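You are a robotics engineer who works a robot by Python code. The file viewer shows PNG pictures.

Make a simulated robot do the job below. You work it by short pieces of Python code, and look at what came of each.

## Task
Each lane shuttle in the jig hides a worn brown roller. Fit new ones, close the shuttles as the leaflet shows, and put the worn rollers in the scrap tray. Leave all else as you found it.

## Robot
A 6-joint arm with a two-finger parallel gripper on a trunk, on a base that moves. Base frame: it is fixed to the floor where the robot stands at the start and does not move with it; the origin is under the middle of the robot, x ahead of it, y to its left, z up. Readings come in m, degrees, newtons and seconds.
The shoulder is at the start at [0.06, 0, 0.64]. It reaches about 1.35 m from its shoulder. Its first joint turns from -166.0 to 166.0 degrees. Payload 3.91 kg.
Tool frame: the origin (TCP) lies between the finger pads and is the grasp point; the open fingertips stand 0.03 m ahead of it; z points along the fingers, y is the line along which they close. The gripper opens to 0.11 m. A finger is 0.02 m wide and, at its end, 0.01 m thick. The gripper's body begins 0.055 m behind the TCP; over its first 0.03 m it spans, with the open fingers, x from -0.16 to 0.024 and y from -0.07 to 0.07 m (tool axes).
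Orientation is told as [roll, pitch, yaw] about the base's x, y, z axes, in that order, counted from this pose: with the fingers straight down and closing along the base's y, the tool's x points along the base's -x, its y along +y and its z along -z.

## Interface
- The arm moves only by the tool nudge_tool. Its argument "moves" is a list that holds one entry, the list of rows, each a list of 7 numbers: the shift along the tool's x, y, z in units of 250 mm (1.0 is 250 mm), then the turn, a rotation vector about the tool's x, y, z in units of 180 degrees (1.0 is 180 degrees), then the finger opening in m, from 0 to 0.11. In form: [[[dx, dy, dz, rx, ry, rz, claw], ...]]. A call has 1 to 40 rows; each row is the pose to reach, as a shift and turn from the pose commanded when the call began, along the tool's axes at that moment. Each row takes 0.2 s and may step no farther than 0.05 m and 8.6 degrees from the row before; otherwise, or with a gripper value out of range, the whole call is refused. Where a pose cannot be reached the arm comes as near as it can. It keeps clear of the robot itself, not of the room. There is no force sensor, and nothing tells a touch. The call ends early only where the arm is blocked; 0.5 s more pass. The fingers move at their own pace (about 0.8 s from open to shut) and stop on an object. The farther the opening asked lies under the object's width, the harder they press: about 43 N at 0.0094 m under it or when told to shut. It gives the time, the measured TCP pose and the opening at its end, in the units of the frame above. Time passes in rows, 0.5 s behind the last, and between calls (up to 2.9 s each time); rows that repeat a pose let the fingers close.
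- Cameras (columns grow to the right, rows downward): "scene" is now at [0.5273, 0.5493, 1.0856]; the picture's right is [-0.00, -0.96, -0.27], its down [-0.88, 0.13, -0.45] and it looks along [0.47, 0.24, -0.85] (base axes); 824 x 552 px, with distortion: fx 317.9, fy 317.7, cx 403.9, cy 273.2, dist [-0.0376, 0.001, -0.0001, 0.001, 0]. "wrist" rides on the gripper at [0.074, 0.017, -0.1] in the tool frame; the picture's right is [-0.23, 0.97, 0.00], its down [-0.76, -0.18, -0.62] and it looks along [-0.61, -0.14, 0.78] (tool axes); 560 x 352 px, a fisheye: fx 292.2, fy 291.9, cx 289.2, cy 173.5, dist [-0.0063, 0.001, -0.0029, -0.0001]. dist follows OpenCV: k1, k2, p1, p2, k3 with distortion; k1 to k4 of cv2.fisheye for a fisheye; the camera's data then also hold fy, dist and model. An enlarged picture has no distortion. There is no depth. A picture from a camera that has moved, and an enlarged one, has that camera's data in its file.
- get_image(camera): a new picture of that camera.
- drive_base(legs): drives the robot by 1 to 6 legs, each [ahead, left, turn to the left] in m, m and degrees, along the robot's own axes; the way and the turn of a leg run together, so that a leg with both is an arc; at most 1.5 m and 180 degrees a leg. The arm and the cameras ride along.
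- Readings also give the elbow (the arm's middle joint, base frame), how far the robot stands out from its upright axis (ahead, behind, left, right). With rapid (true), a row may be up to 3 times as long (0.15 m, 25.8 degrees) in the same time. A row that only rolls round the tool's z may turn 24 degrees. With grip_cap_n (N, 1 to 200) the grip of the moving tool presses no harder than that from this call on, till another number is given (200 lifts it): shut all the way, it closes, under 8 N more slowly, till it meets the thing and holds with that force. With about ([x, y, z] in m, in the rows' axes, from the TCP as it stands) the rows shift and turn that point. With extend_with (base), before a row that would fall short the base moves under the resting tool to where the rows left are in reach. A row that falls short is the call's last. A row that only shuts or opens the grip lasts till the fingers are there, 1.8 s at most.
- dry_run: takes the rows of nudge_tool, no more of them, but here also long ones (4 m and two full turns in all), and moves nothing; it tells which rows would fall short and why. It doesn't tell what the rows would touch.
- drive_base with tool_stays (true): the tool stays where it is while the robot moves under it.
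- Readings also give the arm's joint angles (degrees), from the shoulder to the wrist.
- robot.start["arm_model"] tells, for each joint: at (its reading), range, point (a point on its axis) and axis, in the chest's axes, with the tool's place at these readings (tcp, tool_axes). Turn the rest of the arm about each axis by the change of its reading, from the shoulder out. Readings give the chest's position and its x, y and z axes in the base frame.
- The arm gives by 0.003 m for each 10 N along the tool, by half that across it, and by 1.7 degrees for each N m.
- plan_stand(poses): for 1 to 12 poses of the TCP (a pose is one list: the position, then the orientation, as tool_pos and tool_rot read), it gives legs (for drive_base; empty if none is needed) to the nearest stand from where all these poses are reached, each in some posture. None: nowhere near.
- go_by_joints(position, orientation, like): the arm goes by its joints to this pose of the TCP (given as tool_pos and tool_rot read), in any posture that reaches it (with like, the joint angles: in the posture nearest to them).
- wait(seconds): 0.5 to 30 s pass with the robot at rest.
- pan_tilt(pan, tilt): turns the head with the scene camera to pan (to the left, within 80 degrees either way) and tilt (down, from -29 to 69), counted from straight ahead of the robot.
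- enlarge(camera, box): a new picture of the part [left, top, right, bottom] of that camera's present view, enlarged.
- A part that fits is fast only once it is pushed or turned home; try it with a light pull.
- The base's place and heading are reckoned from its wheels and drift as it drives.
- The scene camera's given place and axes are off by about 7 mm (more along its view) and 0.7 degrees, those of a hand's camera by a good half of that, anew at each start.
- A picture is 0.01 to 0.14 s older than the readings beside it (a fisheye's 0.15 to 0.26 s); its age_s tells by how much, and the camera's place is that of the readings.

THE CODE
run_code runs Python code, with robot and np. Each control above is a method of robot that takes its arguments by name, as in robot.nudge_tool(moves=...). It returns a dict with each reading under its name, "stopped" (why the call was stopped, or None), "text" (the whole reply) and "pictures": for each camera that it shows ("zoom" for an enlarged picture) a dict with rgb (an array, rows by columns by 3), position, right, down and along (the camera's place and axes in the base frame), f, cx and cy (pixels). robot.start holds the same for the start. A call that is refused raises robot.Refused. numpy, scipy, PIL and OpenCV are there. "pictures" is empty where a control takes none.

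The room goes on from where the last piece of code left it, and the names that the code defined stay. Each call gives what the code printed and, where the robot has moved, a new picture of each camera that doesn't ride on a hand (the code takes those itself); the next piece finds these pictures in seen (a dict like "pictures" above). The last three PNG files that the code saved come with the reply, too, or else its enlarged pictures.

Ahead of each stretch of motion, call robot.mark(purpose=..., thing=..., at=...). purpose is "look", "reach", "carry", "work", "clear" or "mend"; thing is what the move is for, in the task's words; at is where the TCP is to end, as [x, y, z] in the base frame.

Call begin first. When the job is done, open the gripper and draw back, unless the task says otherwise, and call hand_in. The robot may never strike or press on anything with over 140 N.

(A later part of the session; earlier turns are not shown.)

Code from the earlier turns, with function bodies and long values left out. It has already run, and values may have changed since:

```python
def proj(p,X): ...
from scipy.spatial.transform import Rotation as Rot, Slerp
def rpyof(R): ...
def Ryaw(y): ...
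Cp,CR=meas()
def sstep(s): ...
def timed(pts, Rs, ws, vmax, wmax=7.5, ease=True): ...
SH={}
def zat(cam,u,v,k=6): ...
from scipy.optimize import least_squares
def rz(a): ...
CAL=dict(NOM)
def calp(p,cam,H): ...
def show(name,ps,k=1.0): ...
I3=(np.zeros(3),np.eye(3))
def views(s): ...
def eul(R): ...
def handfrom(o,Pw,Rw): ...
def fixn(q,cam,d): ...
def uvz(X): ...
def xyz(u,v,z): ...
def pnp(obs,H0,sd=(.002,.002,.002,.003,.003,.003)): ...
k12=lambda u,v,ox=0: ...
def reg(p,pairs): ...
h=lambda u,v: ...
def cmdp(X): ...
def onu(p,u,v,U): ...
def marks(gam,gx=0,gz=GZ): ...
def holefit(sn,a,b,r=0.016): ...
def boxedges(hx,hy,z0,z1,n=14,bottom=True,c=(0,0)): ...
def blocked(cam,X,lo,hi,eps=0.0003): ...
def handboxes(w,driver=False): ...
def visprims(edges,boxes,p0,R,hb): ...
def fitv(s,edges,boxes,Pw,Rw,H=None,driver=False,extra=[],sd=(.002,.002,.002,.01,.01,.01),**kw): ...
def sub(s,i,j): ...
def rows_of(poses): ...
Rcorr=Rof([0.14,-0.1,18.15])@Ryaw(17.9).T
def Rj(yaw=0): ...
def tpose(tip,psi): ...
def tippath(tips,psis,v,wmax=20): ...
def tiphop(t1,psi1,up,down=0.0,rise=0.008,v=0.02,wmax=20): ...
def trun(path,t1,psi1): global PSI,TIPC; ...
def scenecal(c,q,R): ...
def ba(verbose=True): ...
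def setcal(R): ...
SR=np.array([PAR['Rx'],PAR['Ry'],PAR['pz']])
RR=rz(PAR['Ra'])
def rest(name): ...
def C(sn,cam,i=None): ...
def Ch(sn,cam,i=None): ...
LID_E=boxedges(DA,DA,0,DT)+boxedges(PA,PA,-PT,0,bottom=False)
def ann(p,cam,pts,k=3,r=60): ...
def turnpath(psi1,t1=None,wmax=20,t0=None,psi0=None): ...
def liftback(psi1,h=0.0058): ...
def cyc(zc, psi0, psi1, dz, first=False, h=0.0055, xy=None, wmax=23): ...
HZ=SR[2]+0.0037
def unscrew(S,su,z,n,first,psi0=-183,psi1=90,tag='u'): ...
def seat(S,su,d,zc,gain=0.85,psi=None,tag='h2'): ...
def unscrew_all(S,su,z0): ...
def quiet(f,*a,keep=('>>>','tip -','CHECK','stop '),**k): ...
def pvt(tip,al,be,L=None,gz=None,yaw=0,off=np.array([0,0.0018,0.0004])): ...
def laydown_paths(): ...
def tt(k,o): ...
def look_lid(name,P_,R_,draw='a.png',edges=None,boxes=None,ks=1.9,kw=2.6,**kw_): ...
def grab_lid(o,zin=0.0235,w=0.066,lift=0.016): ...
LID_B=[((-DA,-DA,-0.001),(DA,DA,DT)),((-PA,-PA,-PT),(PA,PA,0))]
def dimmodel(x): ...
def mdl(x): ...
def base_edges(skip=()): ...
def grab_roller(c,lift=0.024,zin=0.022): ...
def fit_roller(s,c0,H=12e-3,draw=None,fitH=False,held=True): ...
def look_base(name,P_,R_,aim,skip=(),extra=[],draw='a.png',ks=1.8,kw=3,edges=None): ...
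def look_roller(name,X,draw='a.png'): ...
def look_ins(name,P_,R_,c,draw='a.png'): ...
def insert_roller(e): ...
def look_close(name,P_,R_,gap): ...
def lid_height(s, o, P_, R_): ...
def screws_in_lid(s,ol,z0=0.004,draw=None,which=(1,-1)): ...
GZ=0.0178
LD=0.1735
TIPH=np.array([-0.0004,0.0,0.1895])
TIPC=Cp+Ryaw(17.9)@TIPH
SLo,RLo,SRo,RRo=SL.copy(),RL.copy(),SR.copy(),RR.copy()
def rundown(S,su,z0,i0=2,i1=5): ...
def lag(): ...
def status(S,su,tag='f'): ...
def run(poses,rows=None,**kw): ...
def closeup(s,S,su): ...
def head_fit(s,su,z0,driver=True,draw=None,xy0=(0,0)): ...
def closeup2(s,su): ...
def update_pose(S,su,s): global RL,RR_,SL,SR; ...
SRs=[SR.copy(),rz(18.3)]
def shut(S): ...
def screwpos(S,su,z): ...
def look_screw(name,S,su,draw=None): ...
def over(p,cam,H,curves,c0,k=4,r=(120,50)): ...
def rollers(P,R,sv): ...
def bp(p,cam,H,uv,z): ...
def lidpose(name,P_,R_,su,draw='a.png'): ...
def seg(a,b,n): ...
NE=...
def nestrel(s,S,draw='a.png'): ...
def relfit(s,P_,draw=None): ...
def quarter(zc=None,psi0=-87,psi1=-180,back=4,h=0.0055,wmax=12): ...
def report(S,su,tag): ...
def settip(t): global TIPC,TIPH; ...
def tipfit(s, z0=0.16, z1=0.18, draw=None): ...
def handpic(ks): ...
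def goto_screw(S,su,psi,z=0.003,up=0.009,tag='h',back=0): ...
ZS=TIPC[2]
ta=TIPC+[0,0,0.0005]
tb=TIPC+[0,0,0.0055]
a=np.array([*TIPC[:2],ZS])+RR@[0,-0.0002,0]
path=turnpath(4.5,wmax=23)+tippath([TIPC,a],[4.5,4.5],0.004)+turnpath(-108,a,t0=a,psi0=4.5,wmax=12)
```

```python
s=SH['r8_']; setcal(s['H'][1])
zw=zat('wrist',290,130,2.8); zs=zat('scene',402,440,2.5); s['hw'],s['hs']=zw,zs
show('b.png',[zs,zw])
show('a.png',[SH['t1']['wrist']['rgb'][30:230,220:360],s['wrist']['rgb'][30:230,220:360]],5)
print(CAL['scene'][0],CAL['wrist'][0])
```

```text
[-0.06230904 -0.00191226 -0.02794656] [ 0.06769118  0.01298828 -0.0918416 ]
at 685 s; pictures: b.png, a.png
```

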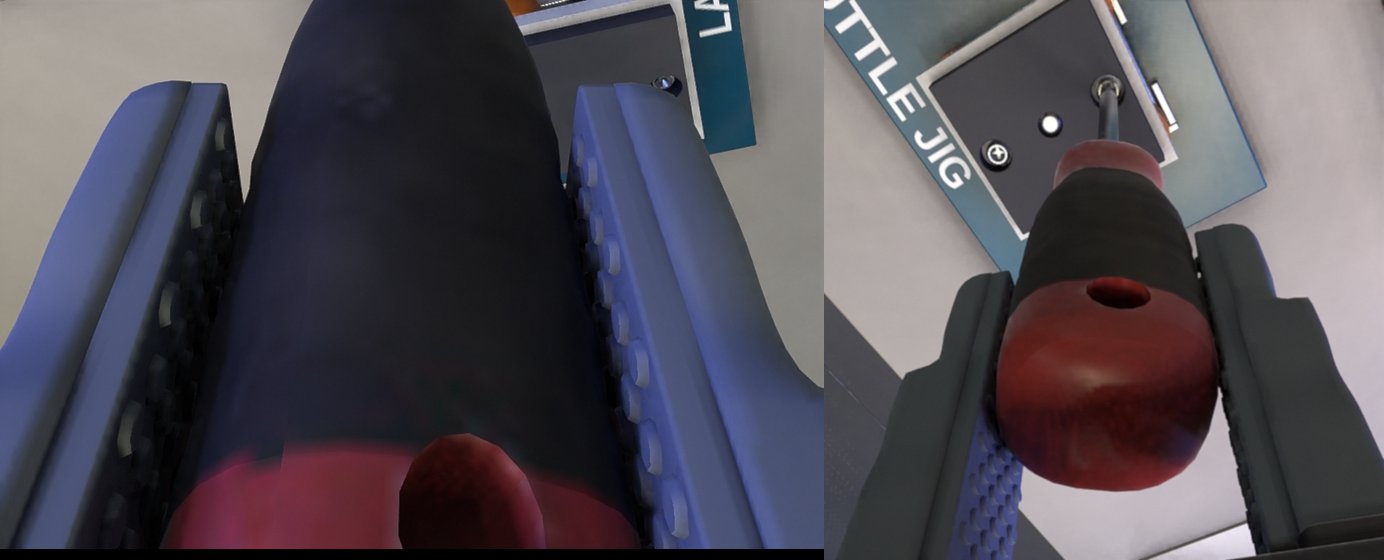

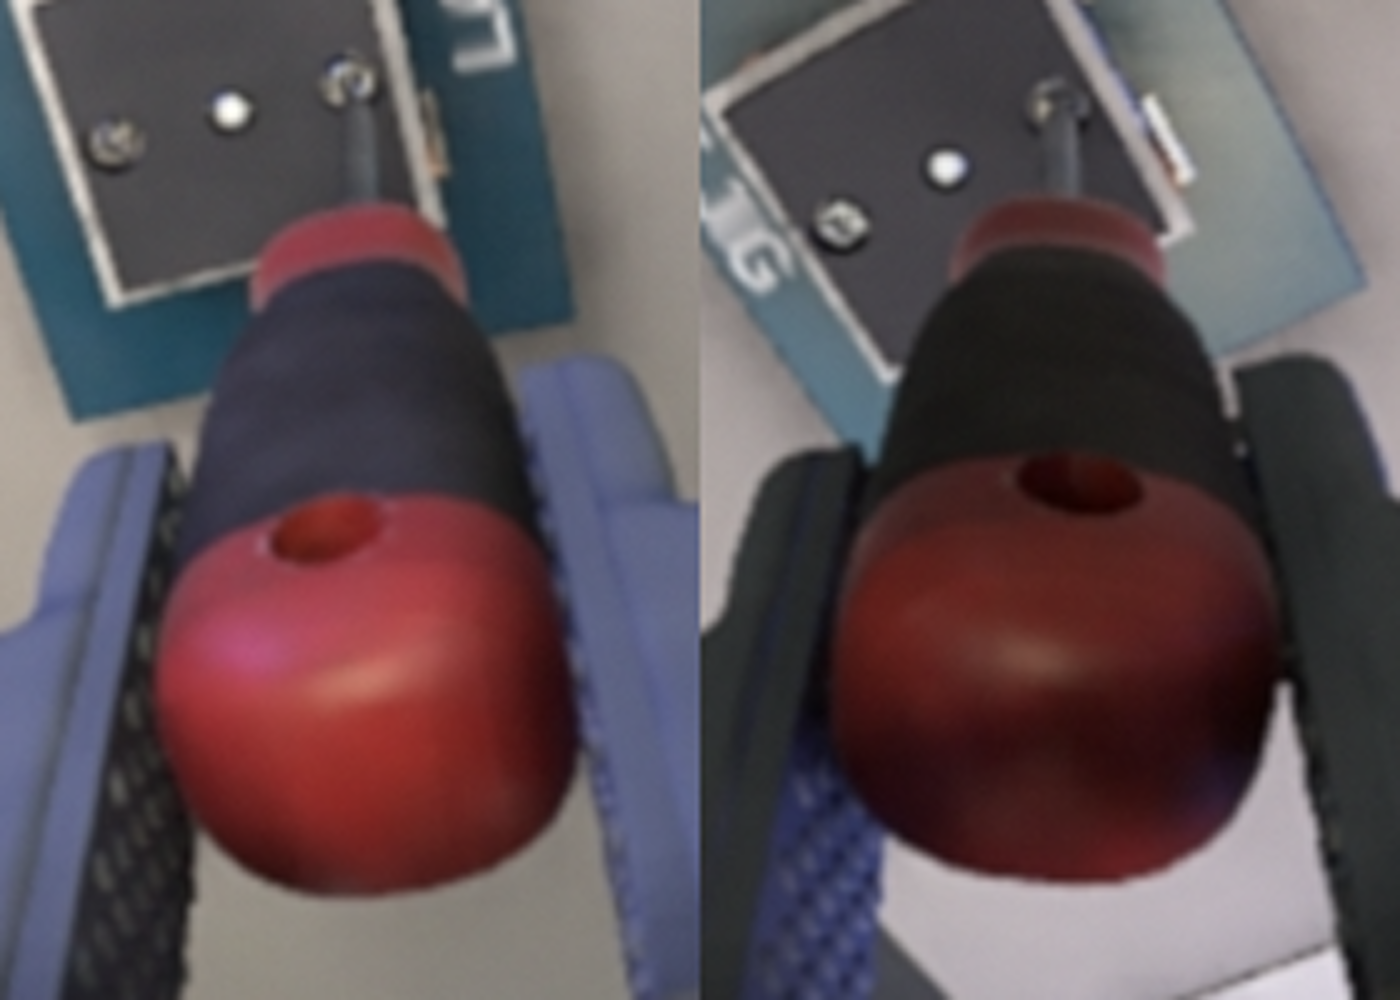

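```python
def holefit(s,ps,qs,pw,qw,r=0.0143):
    setcal(s['H'][1]); cs=calp(ps,'scene',I3); cw=calp(pw,'wrist',I3)
    def f(x):
        e=np.array([np.cos(x[3]),np.sin(x[3]),0])*r
        return np.r_[proj(cs,x[:3]-e)-qs,proj(cw,x[:3]+e)-qw]
    so=least_squares(f,[0,0,0,0.]); return np.round(so.x[:3]*1000,2),round(np.degrees(so.x[3]),1)
s0=SH['t1']; print(holefit(s0,s0['scene'],(418,487),s0['wrist'],(285.6,136)))
print(holefit(s,s['hs'],(472,507),s['wrist'],(296.4,126.6)))
o=s['o']; print('tip',np.round((o[0]+o[1]@[0.024,-0.0002,0.0037-0.0022])*1000,2))
print(LD,GZ)
```

```text
(array([ 0.01, -0.02, -0.46]), np.float64(-0.5))
(array([ 5.9 , -0.14, -4.09]), np.float64(20.4))
tip [ -1.96   0.43 185.17]
0.1735 0.0178
at 685 s; pictures: none, as the robot has not moved
```

```python
settip([-0.0017,0.0004,0.1852])
T_=Cp+CR@TIPH; Ra=CR.copy()
Rb=rz(6.0)@Ra@Rot.from_rotvec([0,np.radians(2.2),0]).as_matrix()
sl=Slerp([0,1],Rot.from_matrix([Ra,Rb])); ks=np.linspace(0,1,30); Rs=sl(ks).as_matrix()
ps=[T_+[0,0,0.0008*k]-R@TIPH for k,R in zip(ks,Rs)]
robot.mark(purpose="clear",thing="right shuttle's far screw",at=(ps[-1]+[0,0,0.005]).tolist())
run(timed(ps,Rs,[0]*30,0.003,wmax=3))
P1,R1,d=lidpose('r9_',SRs[0],RR@rz(-1.4),1); s=SH['r9_']
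print('lag',lag(),Rot.from_matrix(s['H'][1]@CR.T).as_rotvec(degrees=True)); handpic(['r8_','r9_'])
```

```text
TIPH [ -1.7   0.4 185.2] TIPC [ 0.0244 -0.003   0.8559]
t 686.7 stop None pos [0.5953, 0.6414, 1.0428] rot [0.3, 2.3, -84.0] w 0.0334 err mm [-3.   1.8  1. ] deg [-0.04 -0.25 -0.16] J [14.7, -6.1, 0.0, 99.4, 2.2, 87.2, 69.2]
r9_ hand [0.5967 0.6409 1.0416] [  0.25   2.24 -83.91] vs cmd [-1.6  1.3 -0.2] read [0.5952, 0.6416, 1.0428] w 0.0334
   lid [ 1.000e-04 -6.000e-04  8.546e-01] [-0.    0.34 -0.85] tip-head [ 0.01 -0.48 -1.64]
lag -0.17 [-0.10559055 -0.20914457 -0.07195989]
at 687 s; pictures: scene, a.png, b.png
```

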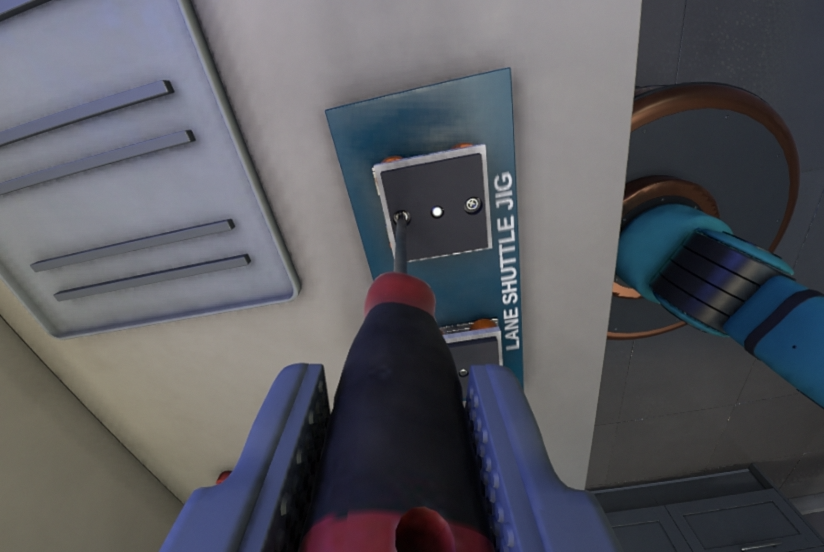

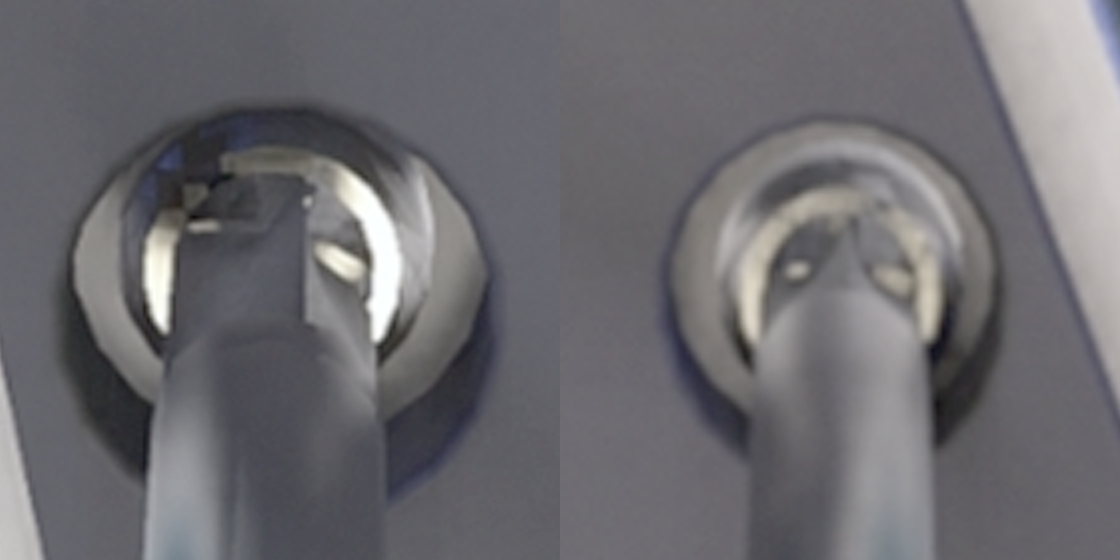

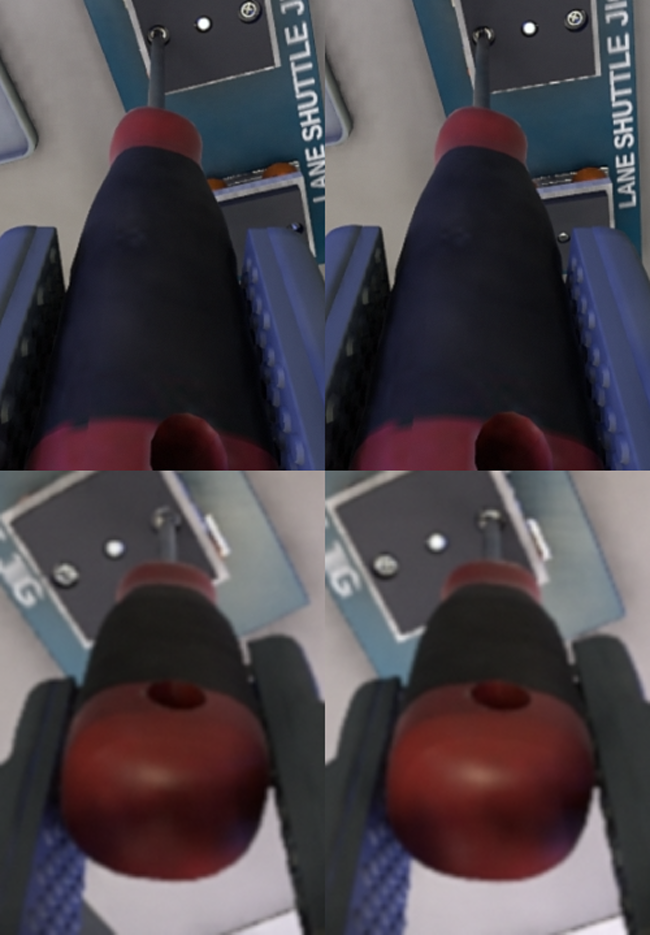

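```python
T_=Cp+CR@TIPH; Ra=CR.copy(); Rb=rz(0.8)@Ra
ks=np.linspace(0,1,30); Rs=Slerp([0,1],Rot.from_matrix([Ra,Rb]))(np.minimum(1,ks*5)).as_matrix()
ps=[T_+RR@[0,0.0003*min(1,5*k),0.006*k]-R@TIPH for k,R in zip(ks,Rs)]
run(timed(ps,Rs,[0]*30,0.002,wmax=3))
P1,R1,d=lidpose('r10',SRs[0],RR@rz(-1.0),1); s=SH['r10']; handpic(['r9_','r10'])
```

```text
t 688.8 stop None pos [0.5976, 0.6416, 1.0485] rot [0.1, 2.4, -83.1] w 0.0334 err mm [-0.7  1.7  0.7] deg [ 0.04 -0.04 -0.05] J [14.7, -6.1, 0.0, 98.7, 2.3, 88.0, 68.3]
r10 hand [0.5966 0.6413 1.0481] [  0.13   2.44 -82.97] vs cmd [-1.7  1.4  0.3] read [0.5976, 0.6416, 1.0485] w 0.0334
   lid [-1.000e-04  1.000e-04  8.552e-01] [ 0.09  0.23 -0.82] tip-head [-0.11 -0.01  4.24]
at 689 s; pictures: scene, a.png, b.png
```

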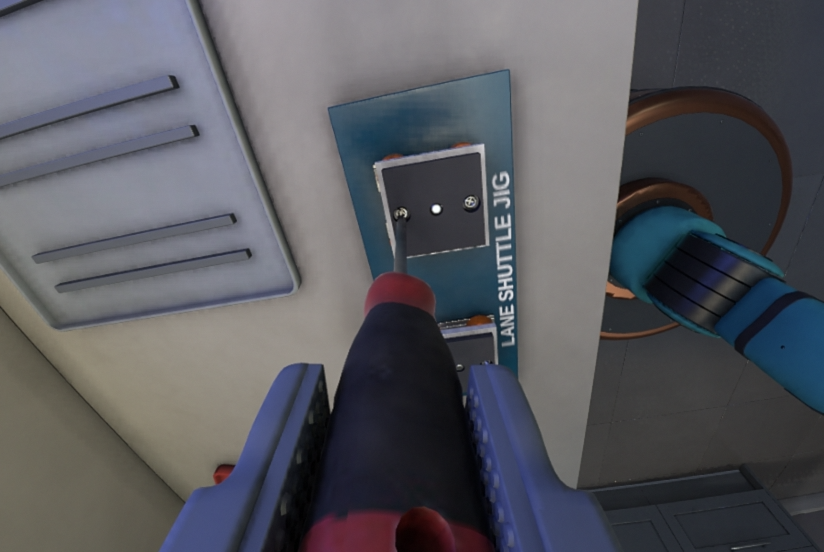

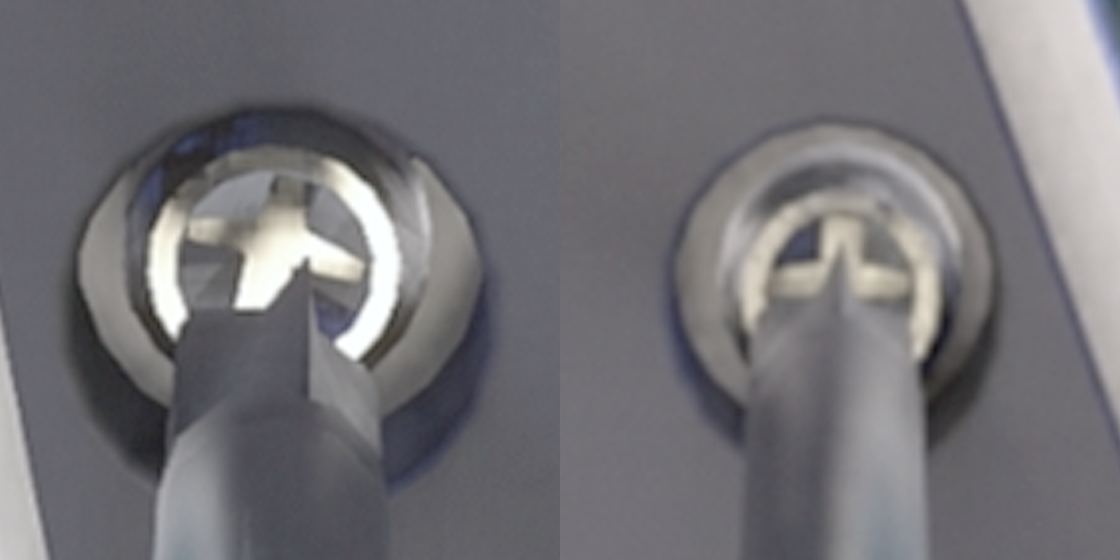

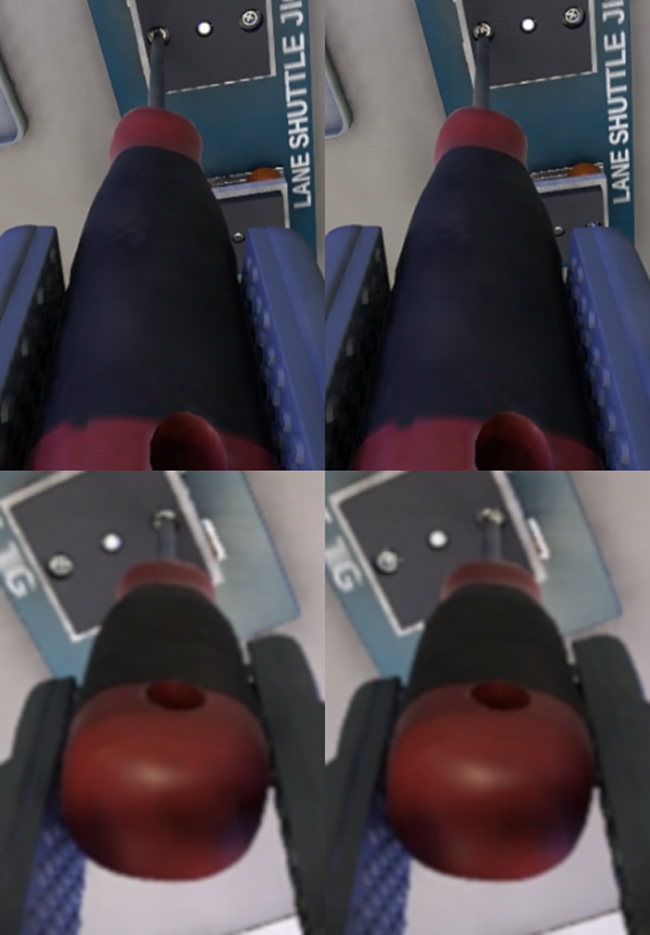

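```python
LD=0.1735; dvec=np.array([0.0406,0,-0.9992]); Gh=TIPH+LD*dvec; GX,GZ=Gh[0],Gh[2]; print(Gh)
def pvt(tip,al,be,yaw=0,off=np.array([0,0.0018,0.0004])):
    a,b=np.radians([al,be]); Y=rz(yaw); G=np.array(tip)+LD*Y@np.array([np.cos(a),0,np.sin(a)])
    T=G-GZ*Y@np.array([np.sin(b),0,-np.cos(b)])-GX*Y@np.array([-np.cos(b),0,-np.sin(b)])
    return xyz(*T)-off, Rcorr@RR@Y@Rot.from_rotvec([0,-b,0]).as_matrix()@RR.T@Ryaw(17.9)
b0=-23.; a0=90+b0+2.33; aE=5.6
tA=np.array([0.094,0.2235,0.8205]); pA,RA=pvt(tA,a0,b0,yaw=-.5)
Z=np.array([0,0,1.]); t0=Cp+CR@TIPH; tE=pA+RA@TIPH; print('tip end',uvz(tE+[0,0.0018,0.0004]))
a=t0+0.006*Z; d_=tE+0.012*Z; b=a+0.03*Z; c=d_+0.085*Z
x=np.linspace(0,1,100)[:,None]; mid=(1-x)**3*a+3*(1-x)**2*x*b+3*(1-x)*x*x*c+x**3*d_
tips=[t0+(a-t0)*k for k in np.linspace(0,1,8)[:-1]]+list(mid)+[d_+(tE-d_)*k for k in np.linspace(0,1,8)[1:]]
rv=Rot.from_matrix(RA@CR.T).as_rotvec(); print(np.degrees(rv)); Rs=[Rot.from_rotvec(rv*k).as_matrix()@CR for k in np.r_[[0]*7,sstep(x[:,0])*0.5+x[:,0]*0.5,[1]*7]]
B1=timed([t-R@TIPH for t,R in zip(tips,Rs)],Rs,[0]*len(Rs),np.r_[[0.006]*7,[0.035]*99,[0.006]*7])
ps=[]
for k in np.linspace(0,1,60):
    al=a0-(a0-aE)*k; tip=np.array([0.094+0.008*min(1,k/0.4),0.2235,0.8200+0.0025*k])
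    ps.append(pvt(tip,al,b0*(1-sstep(k*1.2)),yaw=-.5))
B2=timed([p for p,_ in ps],[r for _,r in ps],[0]*60,np.linspace(0.012,0.008,59),wmax=3)
print([uvz(t) for t in np.array(tips)[::10]]); print(len(B1),len(B2),uvz(B2[-1][0]))
r=robot.dry_run(moves=[rows_of(B1[::2]+B2[::3]+B2[-1:])]); print(r['text'])
```

```text
[0.0053441 0.0004    0.0118388]
tip end [0.0943 0.224  0.8204]
[12.76983407 19.62405194 99.52959875]
[array([ 0.0247, -0.0023,  0.8627]), array([ 0.0249, -0.0017,  0.8714]), array([0.028 , 0.0083, 0.8797]), array([0.0341, 0.0285, 0.8865]), array([0.0426, 0.056 , 0.8914]), array([0.0525, 0.088 , 0.8936]), array([0.0629, 0.1219, 0.8927]), array([0.073 , 0.1548, 0.8881]), array([0.0819, 0.184 , 0.8792]), array([0.0889, 0.2066, 0.8655]), array([0.093 , 0.2199, 0.8463]), array([0.0937, 0.2223, 0.8251])]
19 22 [0.2795 0.2202 0.8509]
every row is in reach
at 689 s; pictures: scene
```

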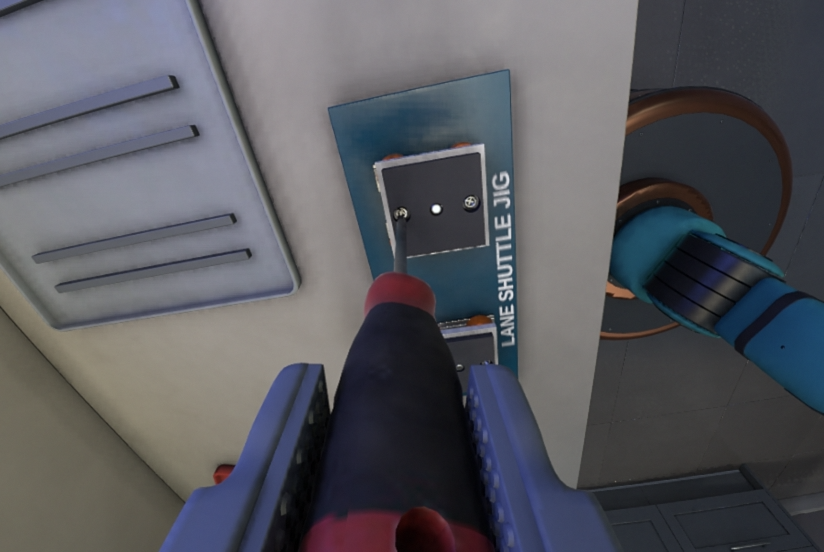

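```python
robot.mark(purpose="carry",thing="screwdriver, back to its place on the bench",at=B2[-1][0].tolist())
run(B1); s=rest('z1'); handpic(['r10','z1'])
```

```text
t 693.3 stop None pos [0.6614, 0.9046, 0.9913] rot [0.3, 23.0, 17.7] w 0.0334 err mm [-1.2  3.3  0.1] deg [ 0.06  0.12 -0.06] J [-13.6, 7.7, 0.0, 91.0, -1.3, 104.0, -4.1]
z1 hand [0.6624 0.9047 0.9927] [ 0.29 23.14 17.61] vs cmd [-0.3  3.4  1.4] read [0.6613, 0.9044, 0.9913] w 0.0334
at 694 s; pictures: scene, b.png
```

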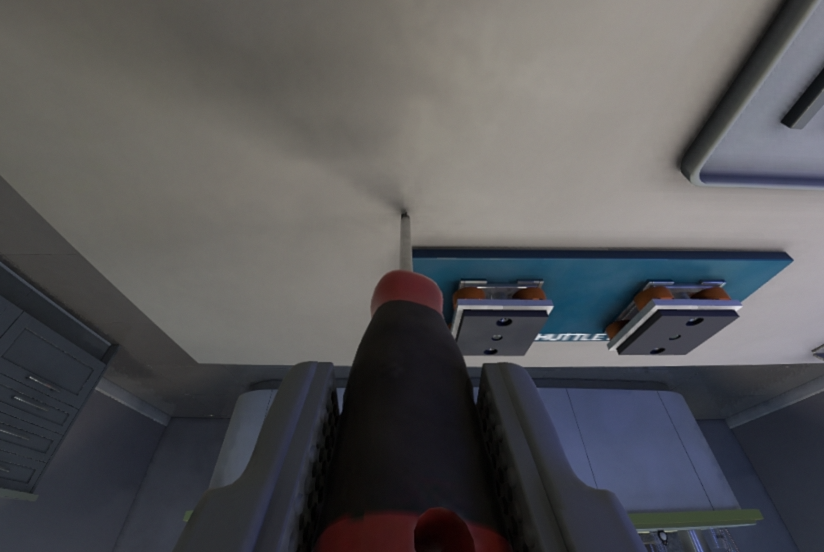

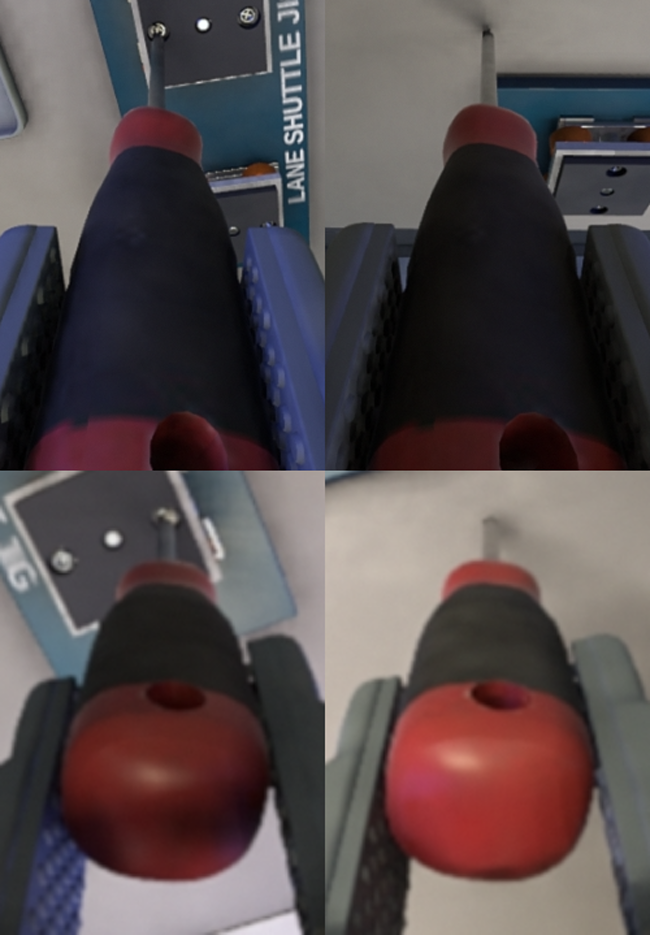

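```python
a=zat('scene',500,315,6); b=zat('scene',678,315,5.5); s['zs']=[a,b]
g=lambda p:(255*(p['rgb']/255.)**0.65).astype(np.uint8)
show('a.png',[g(a),g(b)])
```

```text
at 694 s; pictures: a.png
```

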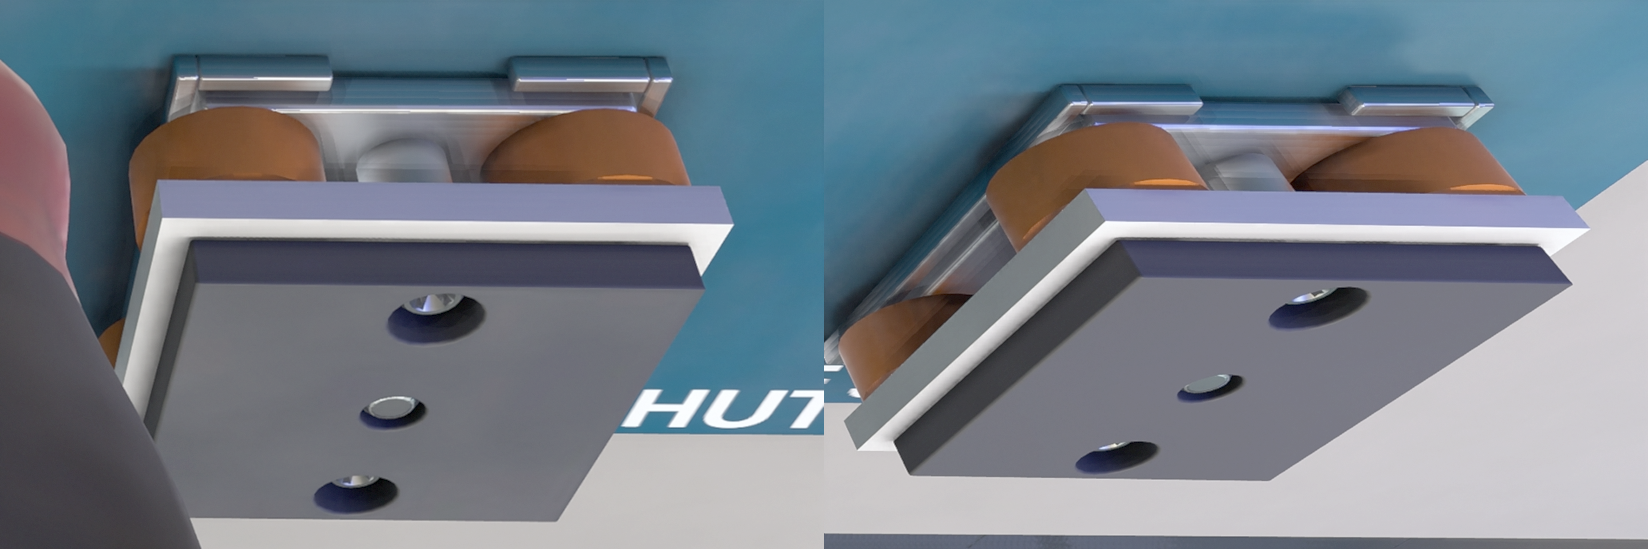

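```python
run(B2,grip_cap_n=8); s=rest('z2'); show('a.png',[s['wrist']],2)
```

```text
t 699.4 stop None pos [0.7725, 0.9373, 0.8511] rot [0.0, -0.1, 17.4] w 0.0316 err mm [-0.1  1.7  0.2] deg [-0.13 -0.04 -0.25] J [-13.6, 13.0, 0.0, 97.3, 0.0, 69.4, -3.7]
z2 hand [0.7723 0.9367 0.852 ] [-0.02 -0.05 17.41] vs cmd [-0.3  1.1  1.1] read [0.7725, 0.9372, 0.8511] w 0.0316
at 700 s; pictures: scene, a.png
```

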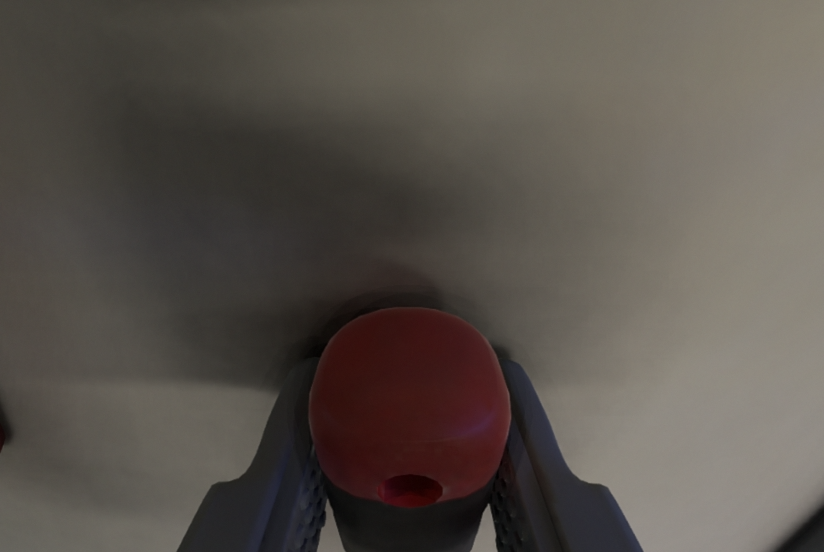

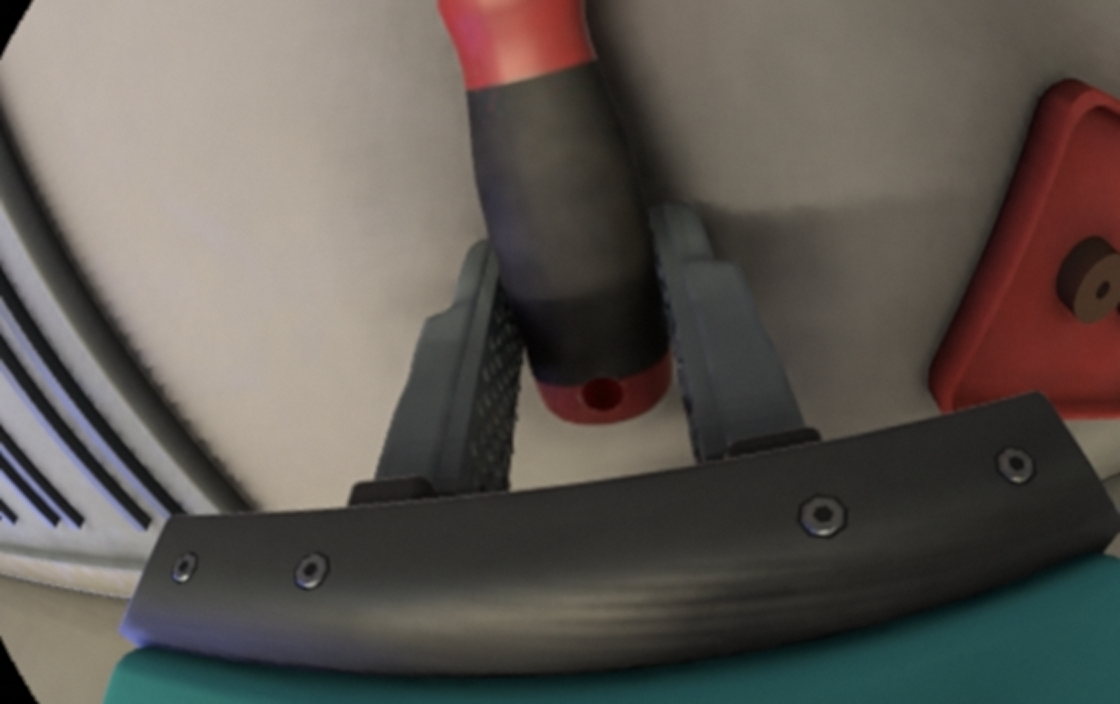

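```python
p=Cp+[0,0,-0.0013]; pe=xyz(0.17,0.17,1.06)
robot.mark(purpose="clear",thing="screwdriver",at=pe.tolist())
run([(p,CR,0),(p,CR,0),(p,CR,.034),(p,CR,.038),(p,CR,.046),(p,CR,.05)])
Z=np.array([0,0,1.]); x=np.linspace(0,1,80)[:,None]; a=p; b=p+0.14*Z; c=pe+RR@[0.05,0.02,-0.02]
pts=(1-x)**3*a+3*(1-x)**2*x*b+3*(1-x)*x*x*c+x**3*pe
run(timed(pts,[CR]*80,0.05+0.03*sstep(x[:,0]*1.5),np.minimum(0.04,0.01+np.linspace(0,0.15,79))),grip_cap_n=200)
s=rest('z3'); show('a.png',[s['wrist']],2)
```

```text
t 702.2 stop None pos [0.7709, 0.9366, 0.8507] rot [-0.2, -0.3, 17.5] w 0.0495 err mm [-1.7  1.   1.1] deg [-0.26 -0.29 -0.15] J [-13.8, 13.0, 0.0, 97.4, -0.2, 69.1, -3.6]
t 704.9 stop None pos [0.6833, 0.855, 1.0607] rot [-0.1, -0.2, 17.5] w 0.0795 err mm [-0.5  0.7  0.7] deg [-0.2  -0.17 -0.15] J [-8.1, 1.1, 0.0, 90.0, 0.0, 88.6, -9.4]
z3 hand [0.6828 0.8557 1.0601] [ 0.07 -0.   17.55] vs cmd [-1.   1.4  0.1] read [0.6831, 0.8549, 1.061] w 0.0795
at 705 s; pictures: scene, a.png
```

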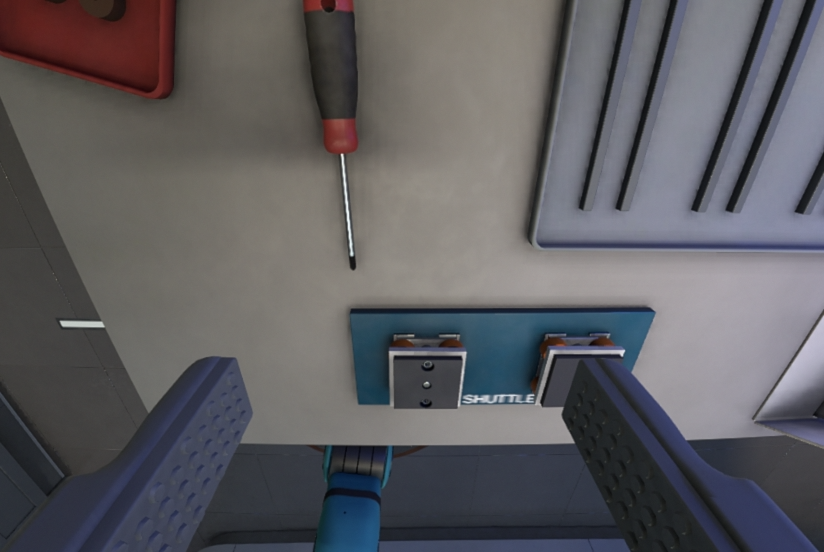

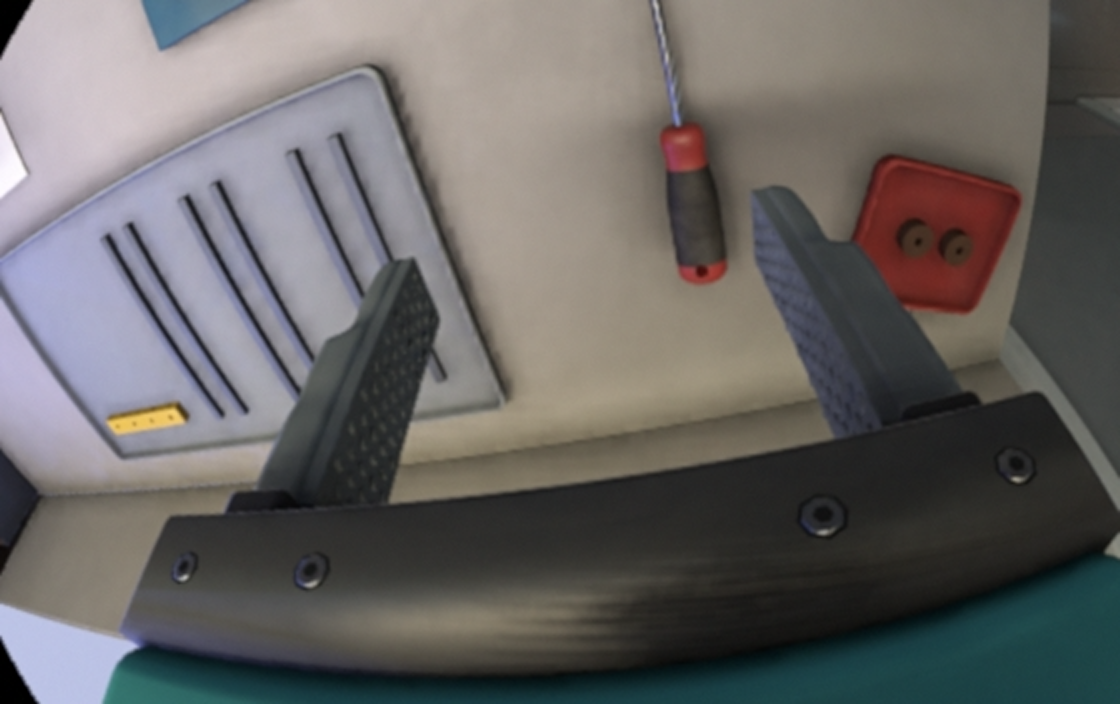

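```python
s=SH['z3']; setcal(s['H'][1])
a=zat('scene',427,370,6); b=zat('scene',580,365,6); t=zat('scene',352,262,6); w=zat('wrist',468,118,5)
s['zs']=[a]; s['zw']=[]
o=fitv(s,LID_E,LID_B,SLo,RR@rz(-1),ranges=(14,8,4,2.5),sd=(.002,.002,.001,.02,.02,.02),quiet=True); print('L',uvz(s['H'][0]+s['H'][1]@o[0]),eul(RR.T@s['H'][1]@o[1]))
s['zs']=[b]
o=fitv(s,LID_E,LID_B,SR,RR@rz(-1),ranges=(14,8,4,2.5),sd=(.002,.002,.001,.02,.02,.02),quiet=True); print('R',uvz(s['H'][0]+s['H'][1]@o[0]),eul(RR.T@s['H'][1]@o[1]))
def bpr(p,cam,uv,z):
    ph=calp(p,cam,s['H']); so=least_squares(lambda x:proj(ph,xyz(x[0],x[1],z))-uv,[0.15,0.2]); return np.round(so.x,4)
print('driver tip',bpr(s['scene'],'scene',(353,269),.8215),'hole',bpr(s['wrist'],'wrist',(351,135.5),.849))
show('a.png',[g(a),g(b)]); show('b.png',[w])
```

```text
L [-5.000e-04  1.518e-01  8.555e-01] [ 0.29  0.12 -0.52]
R [0.0057 0.0048 0.8612] [-1.52 -1.34 -0.05]
driver tip [0.104  0.2209] hole [0.295  0.2191]
at 705 s; pictures: a.png, b.png
```

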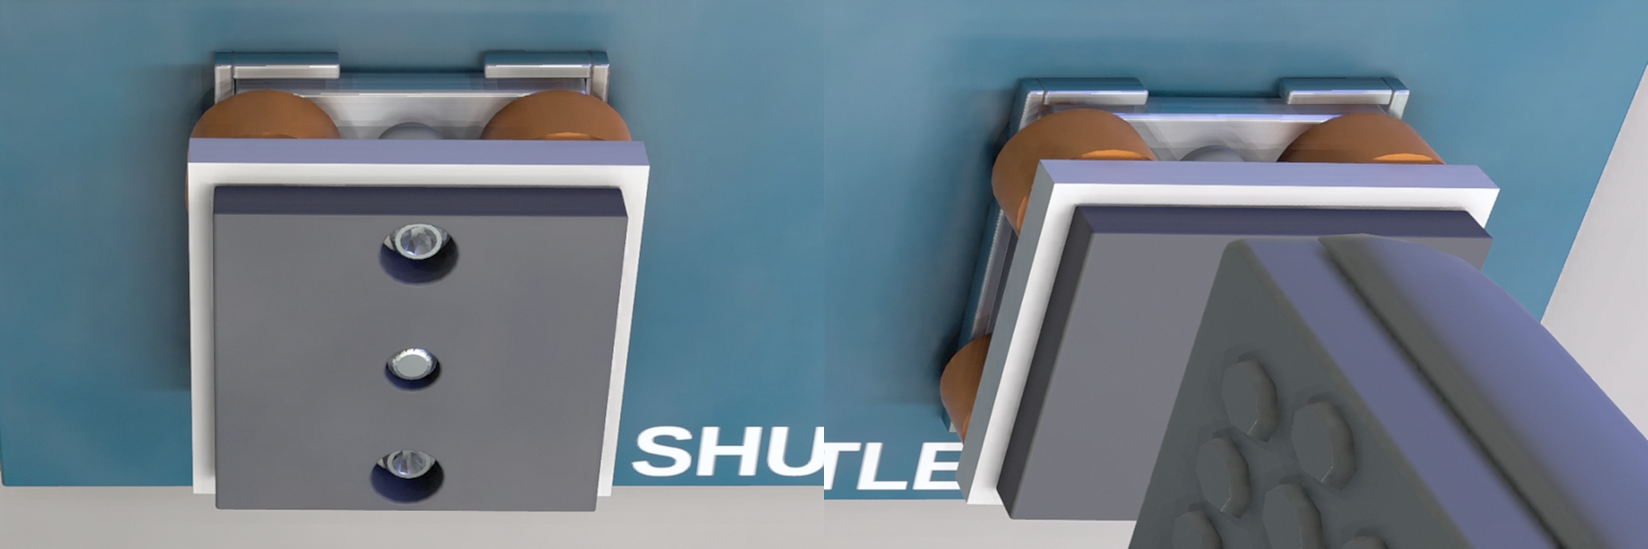

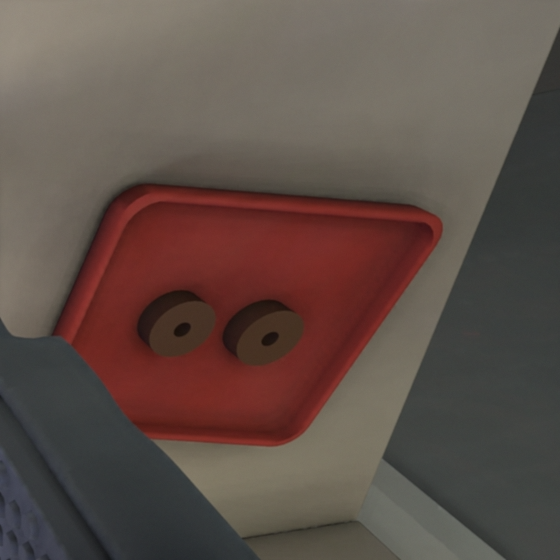

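```python
s1=dict(SH['z1']); zz=SH['z1']['zs']; setcal(s1['H'][1]); s1['zw']=[]
for nm,p_,P_ in (('L',zz[0],SLo),('R',zz[1],SR)):
    s1['zs']=[p_]
    o=fitv(s1,LID_E,LID_B,P_,RR@rz(-1),driver=True,ranges=(20,14,8,4,2.5),sd=(.002,.002,.001,.02,.02,.02))
    on=fitv(s1,[e for e in NE if e[0][0,0]>0],[],s1['H'][0]+s1['H'][1]@o[0],RR,ranges=(8,4,2.5),sd=(.001,.001,.001,.003,.003,.005),quiet=True)
    print(nm,uvz(s1['H'][0]+s1['H'][1]@o[0]),eul(RR.T@s1['H'][1]@o[1]),'rel nest',np.round(on[1].T@(o[0]-on[0])*1000,1))
setcal(SH['z3']['H'][1])
```

```text
efit n 53 inl 48 med 0.15
L [0.005  0.1529 0.859 ] [-1.08 -1.79  0.97] rel nest [-0.7 -0.2 -0.1]
  efit n 114 inl 82 med 0.21
R [0.0012 0.0018 0.8573] [-0.02  0.02 -0.91] rel nest [-0.8 -0.1 -0.4]
at 705 s; pictures: none, as the robot has not moved
```

Request:
hand_in()

```text
Handed in.
```

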